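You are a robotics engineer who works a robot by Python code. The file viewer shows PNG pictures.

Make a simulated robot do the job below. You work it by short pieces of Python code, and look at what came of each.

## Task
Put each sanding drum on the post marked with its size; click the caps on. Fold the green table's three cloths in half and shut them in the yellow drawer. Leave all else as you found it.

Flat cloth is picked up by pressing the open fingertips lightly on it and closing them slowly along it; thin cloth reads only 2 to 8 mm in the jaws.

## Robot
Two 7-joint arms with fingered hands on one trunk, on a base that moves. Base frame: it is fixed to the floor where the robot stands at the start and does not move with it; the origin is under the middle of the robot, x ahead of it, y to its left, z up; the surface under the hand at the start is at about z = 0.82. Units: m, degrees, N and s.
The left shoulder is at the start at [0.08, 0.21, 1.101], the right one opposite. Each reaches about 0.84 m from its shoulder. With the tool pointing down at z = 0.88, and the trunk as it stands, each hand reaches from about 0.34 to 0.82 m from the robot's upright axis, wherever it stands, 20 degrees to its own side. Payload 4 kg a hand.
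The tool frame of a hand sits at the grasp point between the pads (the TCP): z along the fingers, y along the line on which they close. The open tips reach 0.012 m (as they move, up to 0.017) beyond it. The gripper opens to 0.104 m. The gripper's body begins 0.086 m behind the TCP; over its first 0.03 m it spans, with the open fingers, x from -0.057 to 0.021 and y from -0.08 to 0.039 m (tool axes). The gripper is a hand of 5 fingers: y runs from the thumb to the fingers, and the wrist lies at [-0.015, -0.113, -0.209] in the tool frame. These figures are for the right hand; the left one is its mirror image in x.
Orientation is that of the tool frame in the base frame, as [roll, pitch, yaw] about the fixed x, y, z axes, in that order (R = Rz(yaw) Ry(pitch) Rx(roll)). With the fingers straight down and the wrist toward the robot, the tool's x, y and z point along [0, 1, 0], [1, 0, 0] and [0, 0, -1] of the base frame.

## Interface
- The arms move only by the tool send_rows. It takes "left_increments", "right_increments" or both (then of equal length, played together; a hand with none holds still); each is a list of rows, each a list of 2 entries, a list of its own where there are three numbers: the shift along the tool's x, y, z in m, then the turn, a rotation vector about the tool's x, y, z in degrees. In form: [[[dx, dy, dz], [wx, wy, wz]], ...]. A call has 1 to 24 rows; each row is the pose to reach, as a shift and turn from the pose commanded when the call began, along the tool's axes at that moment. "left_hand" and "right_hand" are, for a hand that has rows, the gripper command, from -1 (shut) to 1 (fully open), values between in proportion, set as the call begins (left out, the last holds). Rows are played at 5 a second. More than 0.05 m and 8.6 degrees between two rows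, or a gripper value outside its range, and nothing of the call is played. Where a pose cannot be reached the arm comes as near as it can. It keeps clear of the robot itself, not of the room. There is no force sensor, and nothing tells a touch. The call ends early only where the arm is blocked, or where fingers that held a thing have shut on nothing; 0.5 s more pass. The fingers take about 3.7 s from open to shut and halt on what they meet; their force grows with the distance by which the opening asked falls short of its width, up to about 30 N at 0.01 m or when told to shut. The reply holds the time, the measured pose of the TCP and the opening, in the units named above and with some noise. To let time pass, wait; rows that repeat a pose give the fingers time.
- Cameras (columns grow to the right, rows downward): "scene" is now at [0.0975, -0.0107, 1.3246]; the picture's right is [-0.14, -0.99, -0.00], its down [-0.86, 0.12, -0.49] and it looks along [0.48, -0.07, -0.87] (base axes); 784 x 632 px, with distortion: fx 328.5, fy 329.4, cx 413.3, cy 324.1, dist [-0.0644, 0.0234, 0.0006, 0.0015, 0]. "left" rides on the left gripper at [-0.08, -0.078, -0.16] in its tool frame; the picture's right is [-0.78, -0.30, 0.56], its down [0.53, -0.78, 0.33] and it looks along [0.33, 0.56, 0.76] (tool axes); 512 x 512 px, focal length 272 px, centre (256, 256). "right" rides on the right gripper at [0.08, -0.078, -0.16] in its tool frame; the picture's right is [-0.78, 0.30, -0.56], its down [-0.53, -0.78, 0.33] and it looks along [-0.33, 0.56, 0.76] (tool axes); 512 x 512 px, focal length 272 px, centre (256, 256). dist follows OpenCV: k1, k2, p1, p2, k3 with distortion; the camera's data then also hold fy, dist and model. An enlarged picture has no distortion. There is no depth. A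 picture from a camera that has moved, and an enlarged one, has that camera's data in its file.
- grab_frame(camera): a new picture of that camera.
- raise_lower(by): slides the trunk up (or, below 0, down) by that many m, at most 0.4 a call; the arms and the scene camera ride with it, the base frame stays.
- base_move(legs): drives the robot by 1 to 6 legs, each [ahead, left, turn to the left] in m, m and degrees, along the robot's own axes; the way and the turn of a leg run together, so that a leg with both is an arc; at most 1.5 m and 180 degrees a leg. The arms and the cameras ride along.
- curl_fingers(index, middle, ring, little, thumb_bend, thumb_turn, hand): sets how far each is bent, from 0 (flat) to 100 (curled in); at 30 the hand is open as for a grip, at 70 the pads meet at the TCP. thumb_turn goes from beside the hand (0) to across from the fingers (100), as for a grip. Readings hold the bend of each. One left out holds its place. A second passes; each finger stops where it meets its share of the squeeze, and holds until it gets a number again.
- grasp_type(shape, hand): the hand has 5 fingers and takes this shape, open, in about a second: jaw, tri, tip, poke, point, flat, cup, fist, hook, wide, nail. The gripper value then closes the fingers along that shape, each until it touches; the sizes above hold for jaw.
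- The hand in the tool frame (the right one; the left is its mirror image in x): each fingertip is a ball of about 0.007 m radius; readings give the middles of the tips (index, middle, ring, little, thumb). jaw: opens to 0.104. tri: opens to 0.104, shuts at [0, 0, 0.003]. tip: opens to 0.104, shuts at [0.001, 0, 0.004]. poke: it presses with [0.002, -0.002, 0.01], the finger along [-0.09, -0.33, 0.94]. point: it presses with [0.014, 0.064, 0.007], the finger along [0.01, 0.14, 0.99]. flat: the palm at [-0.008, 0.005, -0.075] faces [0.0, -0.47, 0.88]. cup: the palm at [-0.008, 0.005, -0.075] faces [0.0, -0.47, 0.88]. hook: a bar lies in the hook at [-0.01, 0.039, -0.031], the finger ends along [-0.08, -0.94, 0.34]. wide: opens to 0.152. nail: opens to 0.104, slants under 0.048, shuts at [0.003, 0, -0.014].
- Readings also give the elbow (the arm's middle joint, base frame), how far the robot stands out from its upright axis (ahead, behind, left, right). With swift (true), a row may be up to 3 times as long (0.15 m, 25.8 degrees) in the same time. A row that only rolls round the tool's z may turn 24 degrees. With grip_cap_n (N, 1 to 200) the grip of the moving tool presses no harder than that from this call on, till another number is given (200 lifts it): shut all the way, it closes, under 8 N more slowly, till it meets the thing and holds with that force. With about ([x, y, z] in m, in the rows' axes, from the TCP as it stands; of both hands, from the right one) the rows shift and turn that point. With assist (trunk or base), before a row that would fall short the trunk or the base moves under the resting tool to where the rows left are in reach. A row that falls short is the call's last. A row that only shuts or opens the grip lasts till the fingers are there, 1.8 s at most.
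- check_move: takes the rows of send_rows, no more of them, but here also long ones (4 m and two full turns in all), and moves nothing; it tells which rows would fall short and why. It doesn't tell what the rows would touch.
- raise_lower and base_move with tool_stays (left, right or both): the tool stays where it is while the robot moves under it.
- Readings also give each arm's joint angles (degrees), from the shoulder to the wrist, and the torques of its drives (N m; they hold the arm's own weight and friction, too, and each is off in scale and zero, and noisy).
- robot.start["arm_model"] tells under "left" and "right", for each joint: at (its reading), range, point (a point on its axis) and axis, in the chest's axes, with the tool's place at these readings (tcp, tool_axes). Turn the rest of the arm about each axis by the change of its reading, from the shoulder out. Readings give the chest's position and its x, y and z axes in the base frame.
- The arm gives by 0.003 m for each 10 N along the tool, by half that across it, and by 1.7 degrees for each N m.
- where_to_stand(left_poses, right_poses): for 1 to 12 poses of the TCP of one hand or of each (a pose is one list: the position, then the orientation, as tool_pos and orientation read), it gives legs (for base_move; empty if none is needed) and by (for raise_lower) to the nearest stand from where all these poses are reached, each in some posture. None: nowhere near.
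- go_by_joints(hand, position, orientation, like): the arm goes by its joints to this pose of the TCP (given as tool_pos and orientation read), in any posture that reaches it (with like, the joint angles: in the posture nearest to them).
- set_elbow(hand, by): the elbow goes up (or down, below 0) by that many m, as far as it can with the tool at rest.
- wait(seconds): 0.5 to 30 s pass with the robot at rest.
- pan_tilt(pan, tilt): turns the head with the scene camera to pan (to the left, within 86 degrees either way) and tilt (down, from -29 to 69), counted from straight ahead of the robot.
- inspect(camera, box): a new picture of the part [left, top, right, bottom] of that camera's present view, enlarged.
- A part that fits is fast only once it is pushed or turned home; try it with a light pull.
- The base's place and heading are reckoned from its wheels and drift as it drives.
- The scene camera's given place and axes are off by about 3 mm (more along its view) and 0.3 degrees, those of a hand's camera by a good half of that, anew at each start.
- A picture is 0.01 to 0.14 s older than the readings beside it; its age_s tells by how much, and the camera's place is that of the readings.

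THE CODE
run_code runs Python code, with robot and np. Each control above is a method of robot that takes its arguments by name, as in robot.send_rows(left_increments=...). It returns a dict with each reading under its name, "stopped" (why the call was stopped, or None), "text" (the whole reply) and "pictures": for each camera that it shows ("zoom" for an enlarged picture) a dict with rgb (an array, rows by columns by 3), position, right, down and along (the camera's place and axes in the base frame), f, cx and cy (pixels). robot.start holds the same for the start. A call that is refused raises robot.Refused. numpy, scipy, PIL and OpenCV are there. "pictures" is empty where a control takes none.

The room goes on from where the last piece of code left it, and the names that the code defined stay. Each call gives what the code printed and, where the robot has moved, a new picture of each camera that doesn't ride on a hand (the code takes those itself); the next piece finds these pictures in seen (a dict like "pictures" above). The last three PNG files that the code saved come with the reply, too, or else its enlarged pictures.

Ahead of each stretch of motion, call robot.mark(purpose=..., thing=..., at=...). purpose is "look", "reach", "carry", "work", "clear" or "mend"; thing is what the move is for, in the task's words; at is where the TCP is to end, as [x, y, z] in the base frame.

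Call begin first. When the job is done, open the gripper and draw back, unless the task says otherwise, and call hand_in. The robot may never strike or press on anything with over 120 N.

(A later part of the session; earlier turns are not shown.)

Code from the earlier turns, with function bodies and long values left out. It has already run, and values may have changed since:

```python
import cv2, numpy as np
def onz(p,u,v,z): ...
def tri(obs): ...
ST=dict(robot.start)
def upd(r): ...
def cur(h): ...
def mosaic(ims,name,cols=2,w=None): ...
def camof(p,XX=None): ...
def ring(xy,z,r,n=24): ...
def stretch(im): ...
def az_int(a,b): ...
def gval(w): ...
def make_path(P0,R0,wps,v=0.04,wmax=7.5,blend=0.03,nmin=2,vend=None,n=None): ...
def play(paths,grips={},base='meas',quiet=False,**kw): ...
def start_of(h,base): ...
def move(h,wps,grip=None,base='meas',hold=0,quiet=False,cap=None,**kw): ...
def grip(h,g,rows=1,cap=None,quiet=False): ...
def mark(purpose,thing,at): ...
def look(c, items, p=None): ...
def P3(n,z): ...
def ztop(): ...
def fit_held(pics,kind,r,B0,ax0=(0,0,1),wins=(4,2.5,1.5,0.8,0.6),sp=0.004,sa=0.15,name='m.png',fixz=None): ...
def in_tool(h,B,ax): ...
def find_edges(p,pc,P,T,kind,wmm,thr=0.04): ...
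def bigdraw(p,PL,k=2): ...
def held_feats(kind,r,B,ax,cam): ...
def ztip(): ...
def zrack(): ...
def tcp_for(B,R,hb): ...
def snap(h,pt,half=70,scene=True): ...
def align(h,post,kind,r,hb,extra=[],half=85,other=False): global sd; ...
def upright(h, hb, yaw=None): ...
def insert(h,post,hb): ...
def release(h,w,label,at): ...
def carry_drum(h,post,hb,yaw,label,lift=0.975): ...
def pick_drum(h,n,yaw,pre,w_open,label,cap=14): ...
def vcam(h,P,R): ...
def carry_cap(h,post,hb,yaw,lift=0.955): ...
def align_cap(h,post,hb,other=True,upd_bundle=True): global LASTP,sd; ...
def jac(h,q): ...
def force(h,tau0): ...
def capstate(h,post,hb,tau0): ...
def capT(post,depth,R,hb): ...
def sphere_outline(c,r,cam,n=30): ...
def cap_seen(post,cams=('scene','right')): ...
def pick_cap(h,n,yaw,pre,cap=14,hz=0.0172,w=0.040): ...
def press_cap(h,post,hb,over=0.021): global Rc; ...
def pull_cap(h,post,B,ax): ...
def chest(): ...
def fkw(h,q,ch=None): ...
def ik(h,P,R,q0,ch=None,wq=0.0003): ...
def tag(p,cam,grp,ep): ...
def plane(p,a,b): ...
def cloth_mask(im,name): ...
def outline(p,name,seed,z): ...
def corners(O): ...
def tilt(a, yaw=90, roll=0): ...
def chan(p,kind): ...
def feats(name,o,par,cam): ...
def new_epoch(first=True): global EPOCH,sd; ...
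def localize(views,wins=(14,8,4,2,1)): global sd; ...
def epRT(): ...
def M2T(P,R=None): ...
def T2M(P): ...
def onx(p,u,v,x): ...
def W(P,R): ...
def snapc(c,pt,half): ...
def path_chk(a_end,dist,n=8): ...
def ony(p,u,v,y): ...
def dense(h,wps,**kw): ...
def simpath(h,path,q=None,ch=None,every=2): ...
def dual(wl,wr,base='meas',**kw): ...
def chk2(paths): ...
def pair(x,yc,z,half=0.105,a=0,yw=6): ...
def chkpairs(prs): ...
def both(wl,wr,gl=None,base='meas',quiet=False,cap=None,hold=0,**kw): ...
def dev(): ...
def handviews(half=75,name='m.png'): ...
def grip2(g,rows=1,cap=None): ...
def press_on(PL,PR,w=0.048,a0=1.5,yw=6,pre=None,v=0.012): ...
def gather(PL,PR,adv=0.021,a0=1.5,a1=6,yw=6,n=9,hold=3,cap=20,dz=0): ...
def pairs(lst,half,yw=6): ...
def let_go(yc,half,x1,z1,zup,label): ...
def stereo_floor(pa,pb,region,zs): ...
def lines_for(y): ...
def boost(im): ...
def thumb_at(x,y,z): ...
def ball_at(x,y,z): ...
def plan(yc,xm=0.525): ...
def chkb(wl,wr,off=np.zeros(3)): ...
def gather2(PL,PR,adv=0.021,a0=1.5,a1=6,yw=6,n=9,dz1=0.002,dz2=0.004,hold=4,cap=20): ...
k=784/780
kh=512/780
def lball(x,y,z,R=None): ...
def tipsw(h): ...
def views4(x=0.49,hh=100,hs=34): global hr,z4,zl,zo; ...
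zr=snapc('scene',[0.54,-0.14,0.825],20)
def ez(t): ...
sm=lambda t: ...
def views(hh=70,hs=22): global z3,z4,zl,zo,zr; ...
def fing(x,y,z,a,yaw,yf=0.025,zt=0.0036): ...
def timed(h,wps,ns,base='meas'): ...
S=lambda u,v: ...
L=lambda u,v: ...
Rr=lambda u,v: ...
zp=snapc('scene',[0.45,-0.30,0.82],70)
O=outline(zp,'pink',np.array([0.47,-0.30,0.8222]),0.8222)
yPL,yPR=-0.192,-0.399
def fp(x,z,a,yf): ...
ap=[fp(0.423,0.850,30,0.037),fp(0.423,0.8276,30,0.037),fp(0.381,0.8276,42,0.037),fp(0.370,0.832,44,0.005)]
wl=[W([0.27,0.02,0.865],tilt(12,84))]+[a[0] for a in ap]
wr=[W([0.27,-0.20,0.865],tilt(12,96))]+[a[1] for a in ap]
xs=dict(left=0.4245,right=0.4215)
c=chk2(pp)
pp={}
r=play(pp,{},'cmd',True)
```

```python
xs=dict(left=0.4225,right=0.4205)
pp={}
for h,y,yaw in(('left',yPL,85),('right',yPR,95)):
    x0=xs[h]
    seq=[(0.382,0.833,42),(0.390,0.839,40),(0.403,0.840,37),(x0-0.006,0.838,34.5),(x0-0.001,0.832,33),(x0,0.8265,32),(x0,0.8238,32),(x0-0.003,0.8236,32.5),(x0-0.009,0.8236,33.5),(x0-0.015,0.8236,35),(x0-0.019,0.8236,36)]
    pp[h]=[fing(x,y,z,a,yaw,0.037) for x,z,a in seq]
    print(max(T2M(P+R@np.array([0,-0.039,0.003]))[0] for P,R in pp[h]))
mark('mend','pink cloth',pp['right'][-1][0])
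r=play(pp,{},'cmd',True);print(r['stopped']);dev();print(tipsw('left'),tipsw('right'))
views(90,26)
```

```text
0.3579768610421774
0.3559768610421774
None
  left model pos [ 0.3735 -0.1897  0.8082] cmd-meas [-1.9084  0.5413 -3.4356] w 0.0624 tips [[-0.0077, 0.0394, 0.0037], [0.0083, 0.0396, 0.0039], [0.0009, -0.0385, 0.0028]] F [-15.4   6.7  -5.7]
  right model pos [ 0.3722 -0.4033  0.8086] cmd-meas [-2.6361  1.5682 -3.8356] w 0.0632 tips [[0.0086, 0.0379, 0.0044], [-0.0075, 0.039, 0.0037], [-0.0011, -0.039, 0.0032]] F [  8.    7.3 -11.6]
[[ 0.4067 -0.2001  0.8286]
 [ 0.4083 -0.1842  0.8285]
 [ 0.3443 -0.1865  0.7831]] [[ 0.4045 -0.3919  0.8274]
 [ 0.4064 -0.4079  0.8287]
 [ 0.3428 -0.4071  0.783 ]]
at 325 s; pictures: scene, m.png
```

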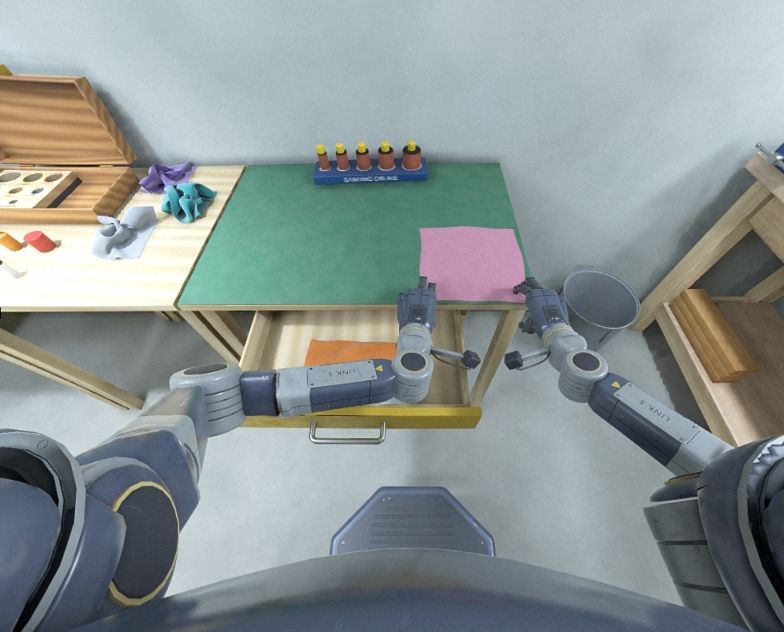

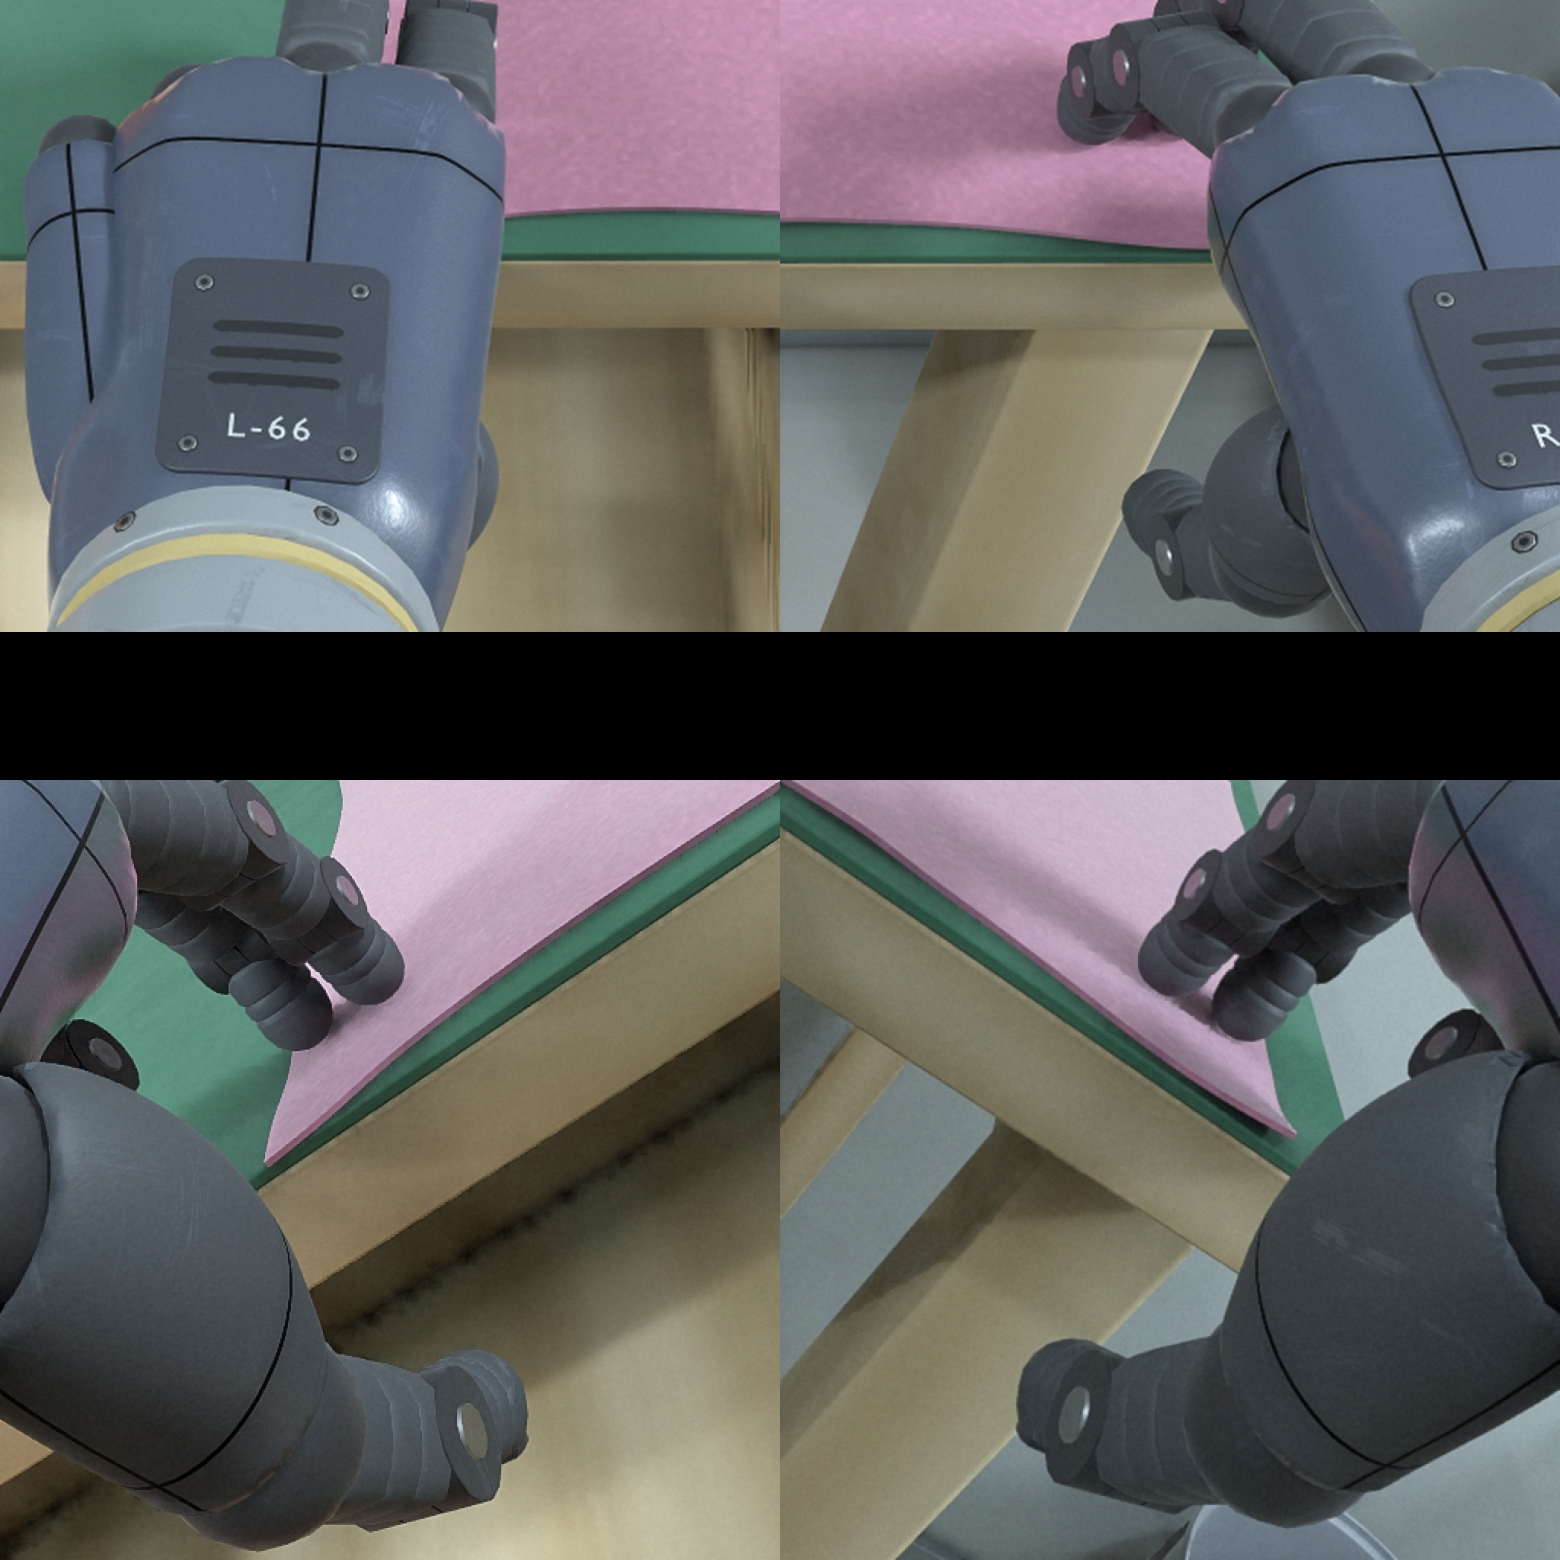

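```python
pp={}
for h,y,yaw in(('left',yPL,85),('right',yPR,95)):
    x0=xs[h]-0.019
    pp[h]=[fing(x0+(0.3748-x0)*t,y,0.8234,36+6*t,yaw,0.037) for t in [0.08,0.24,0.41,0.58,0.75,0.9,1]]
mark('work','pink cloth',pp['right'][-1][0])
r=play(pp,{},'cmd',True);print(r['stopped']);dev();print(tipsw('left'),tipsw('right'))
views(90,26)
```

```text
None
  left model pos [ 0.3474 -0.1894  0.8057] cmd-meas [-2.3727 -0.0047 -4.3825] w 0.0593 tips [[-0.0092, 0.0368, 0.0035], [0.0091, 0.0373, 0.0039], [0.0009, -0.0385, 0.0028]] F [-19.8   8.1  -8.3]
  right model pos [ 0.3475 -0.4028  0.8058] cmd-meas [-2.4985  1.1855 -4.4825] w 0.0624 tips [[0.0086, 0.0379, 0.0044], [-0.0096, 0.0372, 0.0041], [-0.0005, -0.038, 0.0027]] F [ 16.5   8.6 -12.7]
[[ 0.376  -0.2011  0.8279]
 [ 0.3782 -0.1829  0.828 ]
 [ 0.321  -0.1862  0.7777]] [[ 0.3775 -0.3915  0.8282]
 [ 0.3784 -0.4097  0.828 ]
 [ 0.3215 -0.4056  0.7781]]
at 327 s; pictures: scene, m.png
```

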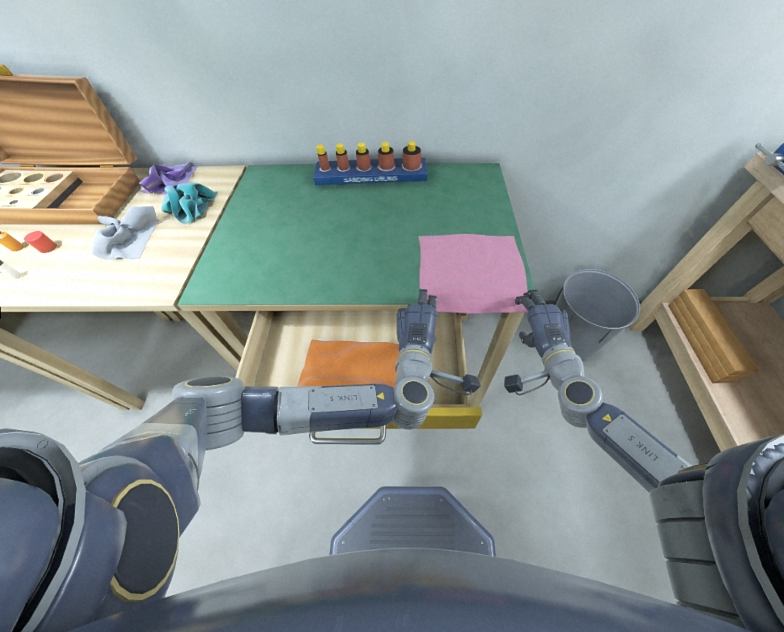

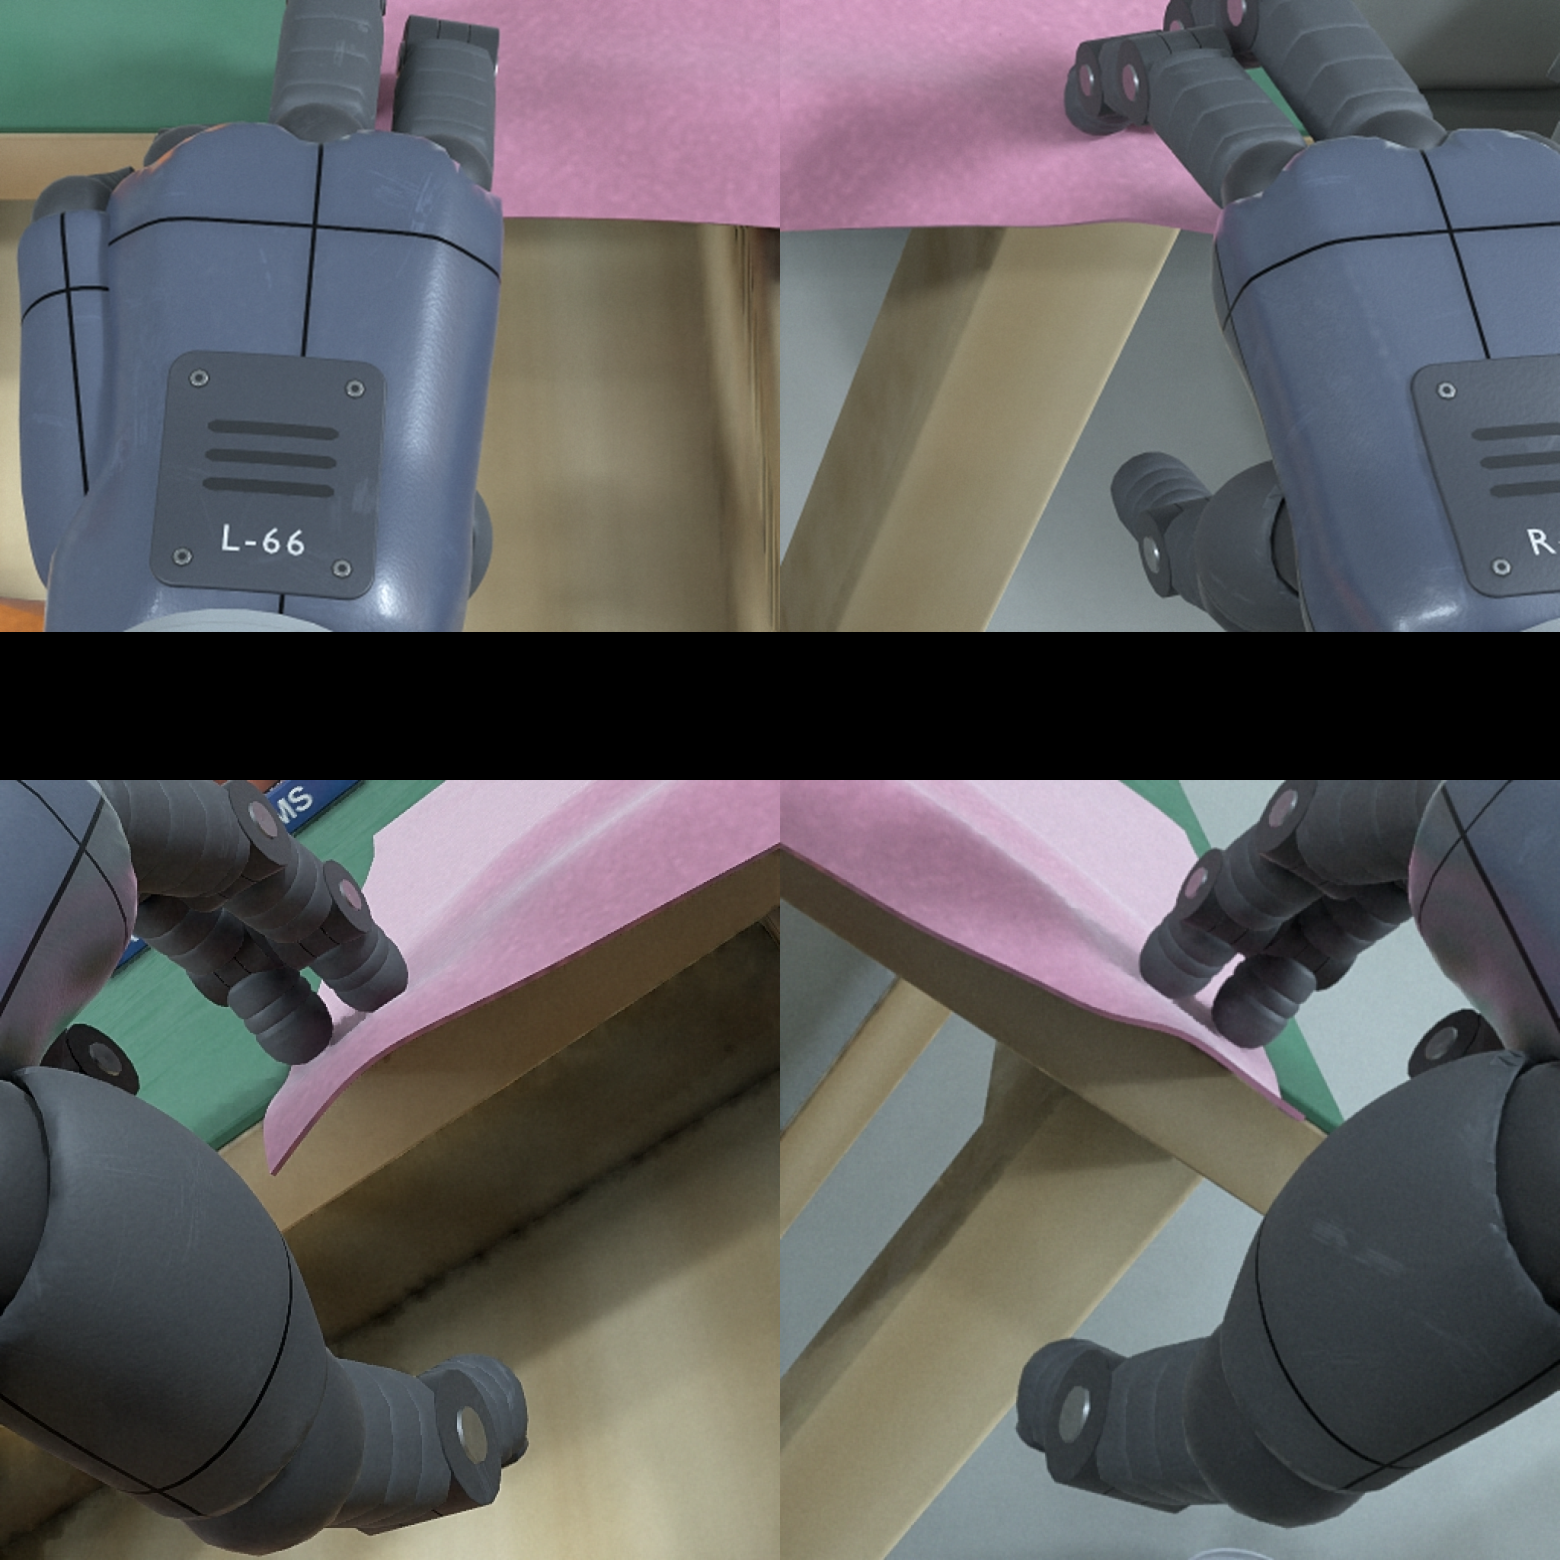

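```python
mark('work','pink cloth',fing(0.369,yPR,0.833,43,95,0.005)[0])
pp={h:[fing(0.376,y,z,a,yaw,0.037) for z,a in[(0.830,43),(0.834,44)]] for h,y,yaw in(('left',yPL,85),('right',yPR,95))}
r=play(pp,{},'cmd',True);print(r['stopped'])
pp={}
for h,y,yaw in(('left',yPL,85),('right',yPR,95)):
    pp[h]=[]
    for i in range(13):
        yf=max(0.005,0.037-0.0029*(i+2.2));t=min(1,i/9)
        pp[h].append(fing(0.3755-0.0065*t,y+(0.002*t if h=='left' else -0.002*t),0.834-0.001*t,44,yaw,yf))
print(np.array([T2M(P+R@np.array([0,-max(0.0075,0.0385-0.0029*(i+2.2)),0.003]))[[0,2]] for i,(P,R) in enumerate(pp['left'])]).round(3).tolist())
r=play(pp,{'left':-1,'right':-1},'cmd',True,grip_cap_n=16);print(r['stopped']);dev();print(tipsw('left'),tipsw('right'),ST['left_bend'],ST['right_bend'])
views(55,22)
```

```text
None
[[0.33, 0.791], [0.334, 0.795], [0.337, 0.799], [0.34, 0.803], [0.344, 0.807], [0.347, 0.81], [0.351, 0.814], [0.354, 0.818], [0.358, 0.822], [0.36, 0.825], [0.36, 0.825], [0.36, 0.825], [0.36, 0.825]]
None
  left model pos [ 0.3627 -0.1895  0.8321] cmd-meas [0.2438 0.0253 0.0163] w 0.0 tips [[-0.0082, 0.0022, 0.0033], [0.0079, 0.0014, 0.0031], [-0.0005, -0.0039, 0.0026]] F [-12.4   6.2  -0.5]
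  right model pos [ 0.3643 -0.4014  0.8322] cmd-meas [-1.3812 -0.1346 -0.0837] w 0.0 tips [[0.0077, 0.0015, 0.0037], [-0.0087, 0.0024, 0.0039], [-0.0002, -0.0059, 0.0032]] F [15.7  8.4 -2.1]
[[ 0.3658 -0.198   0.8313]
 [ 0.3665 -0.1819  0.8308]
 [ 0.3616 -0.1899  0.8275]] [[ 0.3672 -0.3934  0.8305]
 [ 0.3695 -0.4096  0.8311]
 [ 0.3623 -0.4018  0.8258]] [70.0, 71.0, 97.0, 98.0, 70.0, 100.0] [70.0, 71.0, 98.0, 99.0, 70.0, 100.0]
at 335 s; pictures: scene, m.png
```

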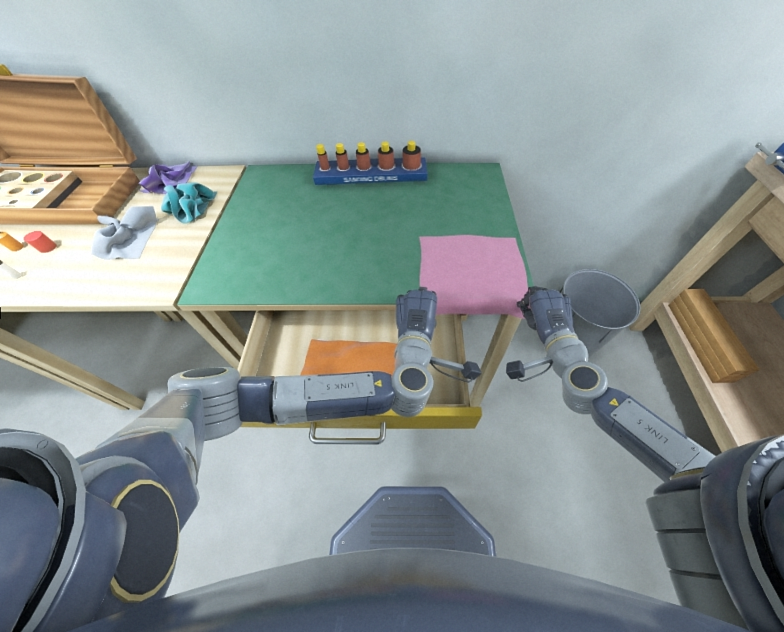

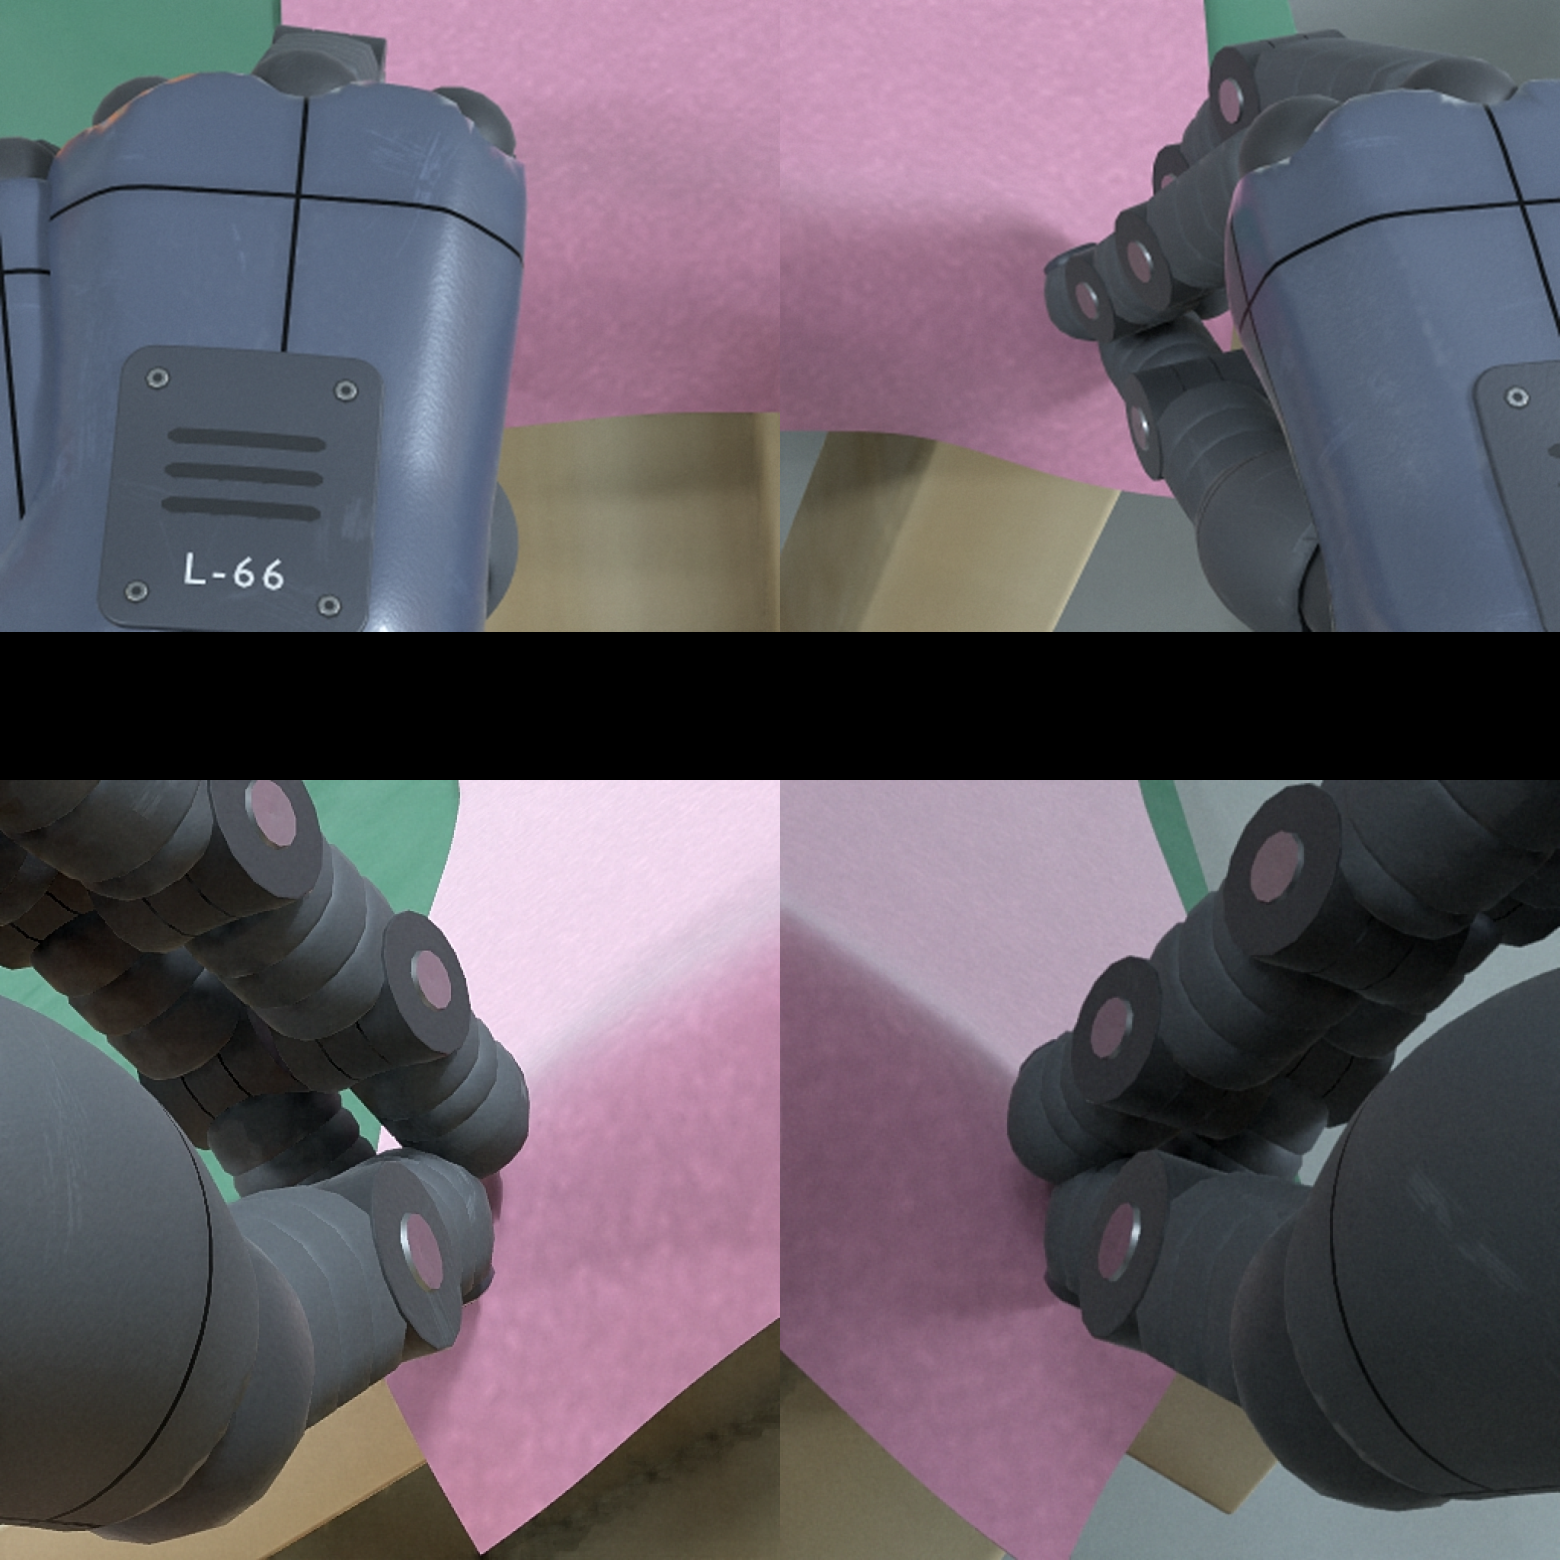

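```python
S=lambda u,v:(camof(zr),(u-780)*k,v*k)
hl=snapc('left',None,None);hr=snapc('right',None,None)
z4=snapc('left',[0.36,-0.21,0.80],90);z3=snapc('right',[0.36,-0.38,0.80],90);zr=snapc('scene',[0.36,-0.30,0.80],52)
mosaic([z4,z3],'m.png',2,780);mosaic([zr],'m2.png',1,1000)
```

```text
at 335 s; pictures: m.png, m2.png
```

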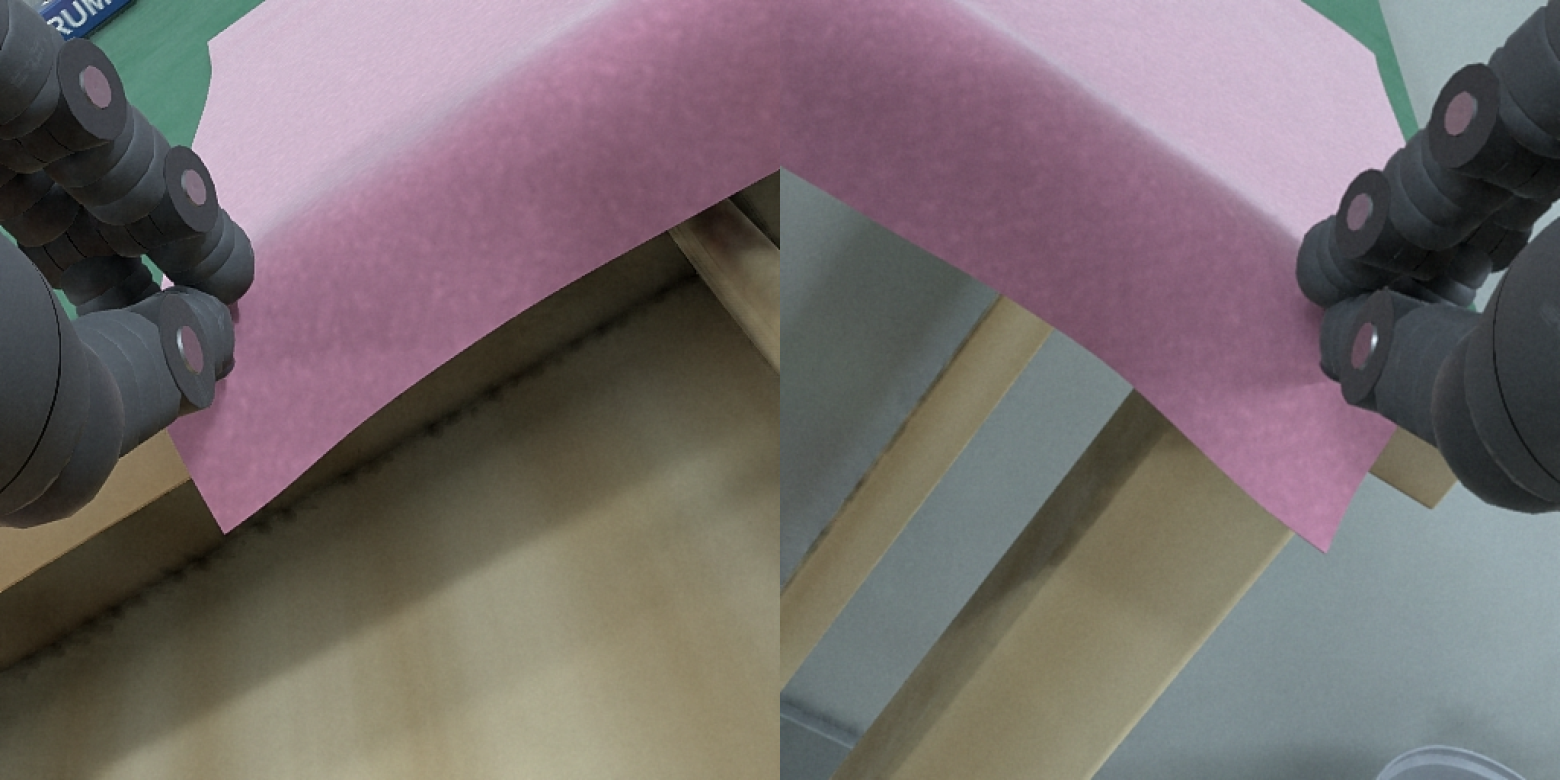

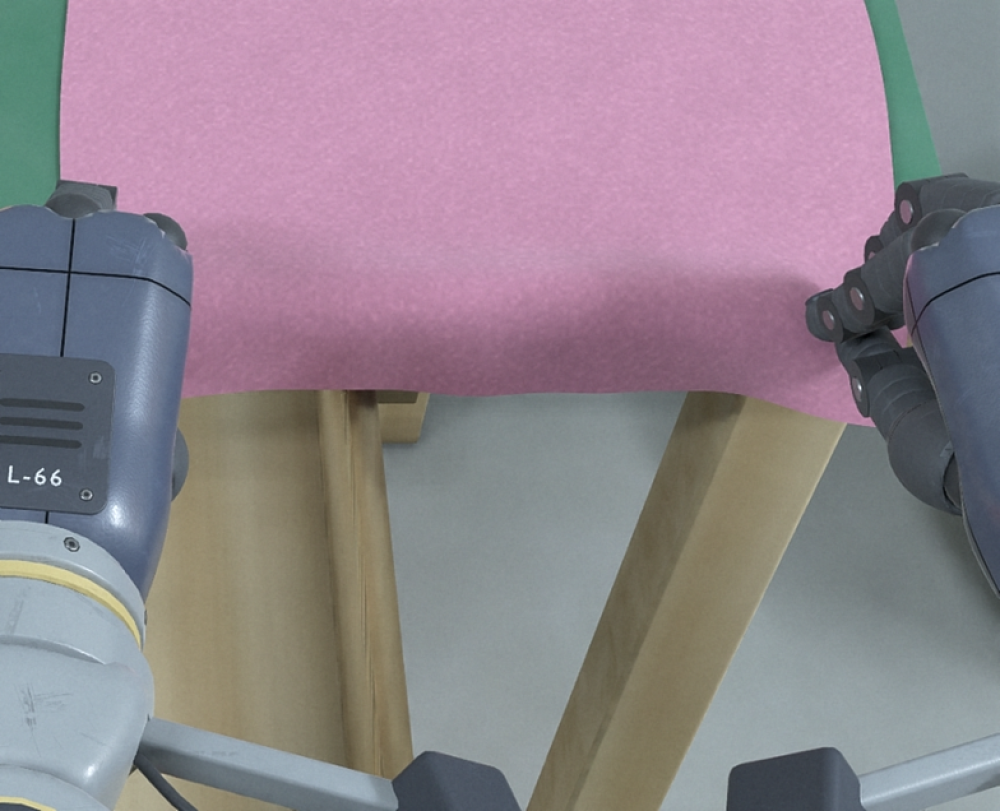

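```python
k10=784/1000
S=lambda u,v:(camof(zr),u*k10,v*k10);L=lambda u,v:(camof(z4),u*kh,v*kh);Rr=lambda u,v:(camof(z3),(u-780)*kh,v*kh)
def best(o,cands):
    res=[tri([o,c]) for c in cands];i=int(np.argmin([max(r[1]) for r in res]));return res[i][0].round(4),round(max(res[i][1]),4)
def poly(pts,f,n=30):
    pts=np.array(pts,float);return [f(*(a+(b-a)*t)) for a,b in zip(pts[:-1],pts[1:]) for t in np.linspace(0,1,n)]
Lc=poly([(225,534),(290,485),(360,425),(450,360),(560,292),(690,220),(778,170)],L);Rc=poly([(1326,553),(1270,512),(1200,452),(1135,388),(1060,333),(940,258),(782,168)],Rr)
for u,v in[(185,398),(260,391),(330,389)]: print(best(S(u,v),Lc))
for u,v in[(870,426),(810,413),(750,398),(690,391)]: print(best(S(u,v),Rc))
print('corners',ony(*L(225,534),-0.171),ony(*Rr(1326,553),-0.419))
print('leg',onx(*S(843,425),0.385),[onz(*S(843,425),z) for z in(0.76,0.78,0.795)])
print('far edge',[onz(camof(pp_),u,v,0.8222) for pp_ in [snapc('scene',None,None)] for u,v in[(420,237),(515,238)]])
```

```text
(array([ 0.3619, -0.2108,  0.7962]), 0.0001)
(array([ 0.3649, -0.2331,  0.7957]), 0.0001)
(array([ 0.3662, -0.2536,  0.7949]), 0.0002)
(array([ 0.3558, -0.412 ,  0.7911]), 0.0)
(array([ 0.3603, -0.3952,  0.7913]), 0.0001)
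(array([ 0.364 , -0.3775,  0.7937]), 0.0)
(array([ 0.3659, -0.3599,  0.7946]), 0.0)
corners [ 0.3613 -0.171   0.7908] [ 0.3589 -0.419   0.7886]
leg [ 0.385  -0.4209  0.7495] [array([ 0.3777, -0.4167,  0.76  ]), array([ 0.3639, -0.4086,  0.78  ]), array([ 0.3535, -0.4026,  0.795 ])]
far edge [array([ 0.5888, -0.1765,  0.8222]), array([ 0.5873, -0.4224,  0.8222])]
at 335 s; pictures: none, as the robot has not moved
```

```python
pp={}
for h,y,yaw in(('left',yPL,85),('right',yPR,95)):
    pp[h]=[]
    # opening: fingers stay 8 mm above the cloth while the thumb swings down outside the flap
    for i in range(8):
        yf=min(0.029,0.002+0.0029*(i+1.5));t=(i+1)/8
        pp[h].append(fing(0.366+0.008*t**2,y,0.836+0.002*np.sin(np.pi*t),44+4*t,yaw,yf))
    pp[h]+=[fing(x,y,z,48,yaw,0.029) for x,z in[(0.377,0.831),(0.378,0.826),(0.379,0.8238),(0.382,0.8238),(0.387,0.8238),(0.390,0.8238)]]
print(np.array([T2M(P+R@np.array([0,-min(0.030,0.004+0.0029*(i+1.5)),0.003]))[[0,2]] for i,(P,R) in enumerate(pp['left'])]).round(3).tolist())
c=chk2(pp);print(c)
if c==['every row is in reach']:
    mark('mend','pink cloth',pp['right'][-1][0])
    r=play(pp,{'left':gval(0.044),'right':gval(0.044)},'meas',True);print(r['stopped']);dev();print(tipsw('left'),tipsw('right'))
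    z4=snapc('left',[0.36,-0.20,0.805],90);z3=snapc('right',[0.36,-0.39,0.805],90);zr=snapc('scene',[0.36,-0.30,0.80],52)
    mosaic([z4,z3],'m.png',2,780);mosaic([zr],'m2.png',1,1000)
```

```text
[[0.355, 0.827], [0.352, 0.823], [0.348, 0.82], [0.345, 0.815], [0.343, 0.811], [0.34, 0.806], [0.338, 0.801], [0.337, 0.795], [0.337, 0.788], [0.338, 0.783], [0.339, 0.78], [0.342, 0.78], [0.347, 0.78], [0.35, 0.78]]
['every row is in reach']
None
  left model pos [ 0.3648 -0.1907  0.8087] cmd-meas [ 3.2187  0.5913 -4.0423] w 0.0445 tips [[-0.0092, 0.0286, 0.0038], [0.0084, 0.0298, 0.0039], [0.0001, -0.0299, 0.003]] F [-7.2  6.5 -7.8]
  right model pos [ 0.3648 -0.4001  0.8087] cmd-meas [ 3.2001 -0.8545 -4.0423] w 0.0434 tips [[0.0078, 0.0284, 0.0035], [-0.0093, 0.0291, 0.004], [0.0001, -0.0301, 0.0027]] F [ 17.6   7.1 -10.1]
[[ 0.3856 -0.2019  0.8277]
 [ 0.3881 -0.1844  0.8285]
 [ 0.3474 -0.189   0.7843]] [[ 0.3854 -0.3906  0.8277]
 [ 0.3877 -0.4075  0.8279]
 [ 0.347  -0.4014  0.7843]]
at 338 s; pictures: scene, m.png, m2.png
```

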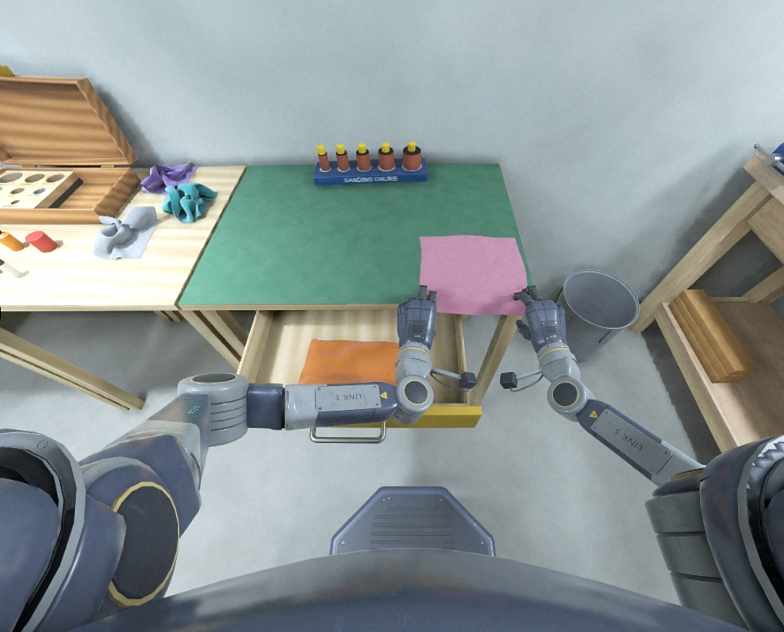

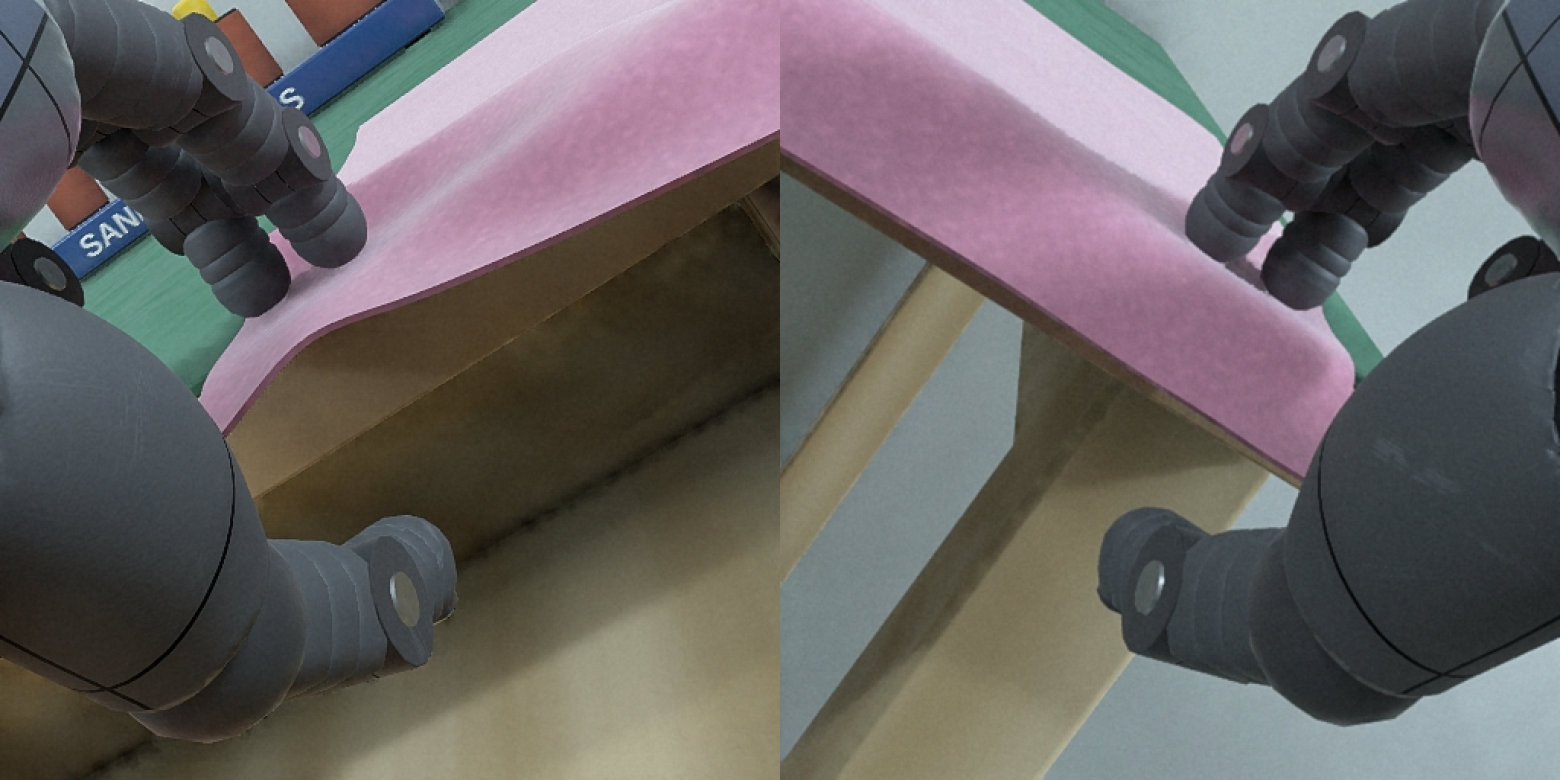

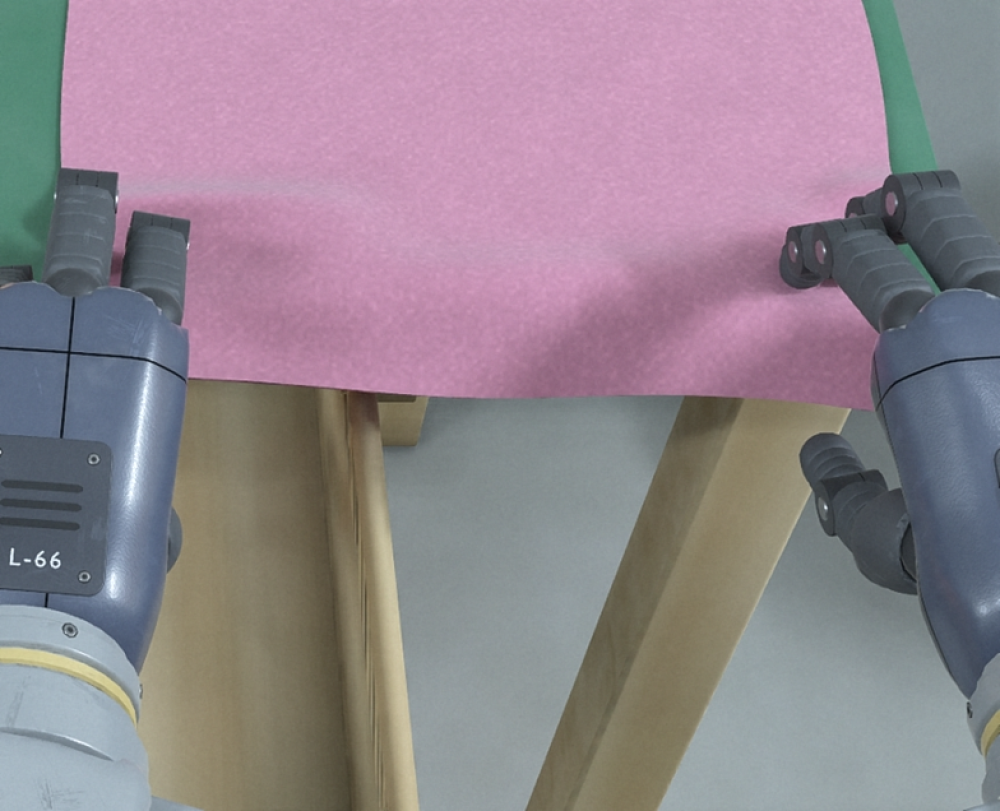

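```python
S=lambda u,v:(camof(zr),u*k10,v*k10);Rr=lambda u,v:(camof(z3),(u-780)*kh,v*kh)
Rc=poly([(1300,478),(1200,418),(1100,352),(950,252),(782,155)],Rr)
E=[best(S(u,v),Rc)[0] for u,v in[(872,409),(820,405),(760,399)]];print(E,ST['left_bend'],ST['right_bend'])
if min(e[2]-(0.7843+(e[0]-0.347)*1.11) for e in E[:2])>0.008:
    mark('work','pink cloth',cur('right')[0])
    for h in('right','left'):
        r=upd(robot.curl_fingers(thumb_bend=67,hand=h));print(r['stopped'],r[h+'_bend'],tipsw(h))
    z4=snapc('left',[0.36,-0.20,0.805],75);z3=snapc('right',[0.36,-0.39,0.805],75);zr=snapc('scene',[0.36,-0.30,0.80],52)
    mosaic([z4,z3],'m.png',2,780);mosaic([zr],'m2.png',1,1000)
```

```text
[array([ 0.3506, -0.408 ,  0.8059]), array([ 0.3525, -0.3933,  0.8051]), array([ 0.3547, -0.3764,  0.805 ])] [54.0, 53.0, 95.0, 96.0, 53.0, 100.0] [53.0, 53.0, 95.0, 96.0, 54.0, 100.0]
None [53.0, 53.0, 95.0, 96.0, 67.0, 100.0] [[ 0.3869 -0.3888  0.8283]
 [ 0.3884 -0.4075  0.8279]
 [ 0.3592 -0.3985  0.7967]]
None [53.0, 53.0, 95.0, 96.0, 67.0, 100.0] [[ 0.3869 -0.2014  0.8274]
 [ 0.3894 -0.1841  0.8271]
 [ 0.3597 -0.1925  0.7965]]
at 341 s; pictures: scene, m.png, m2.png
```

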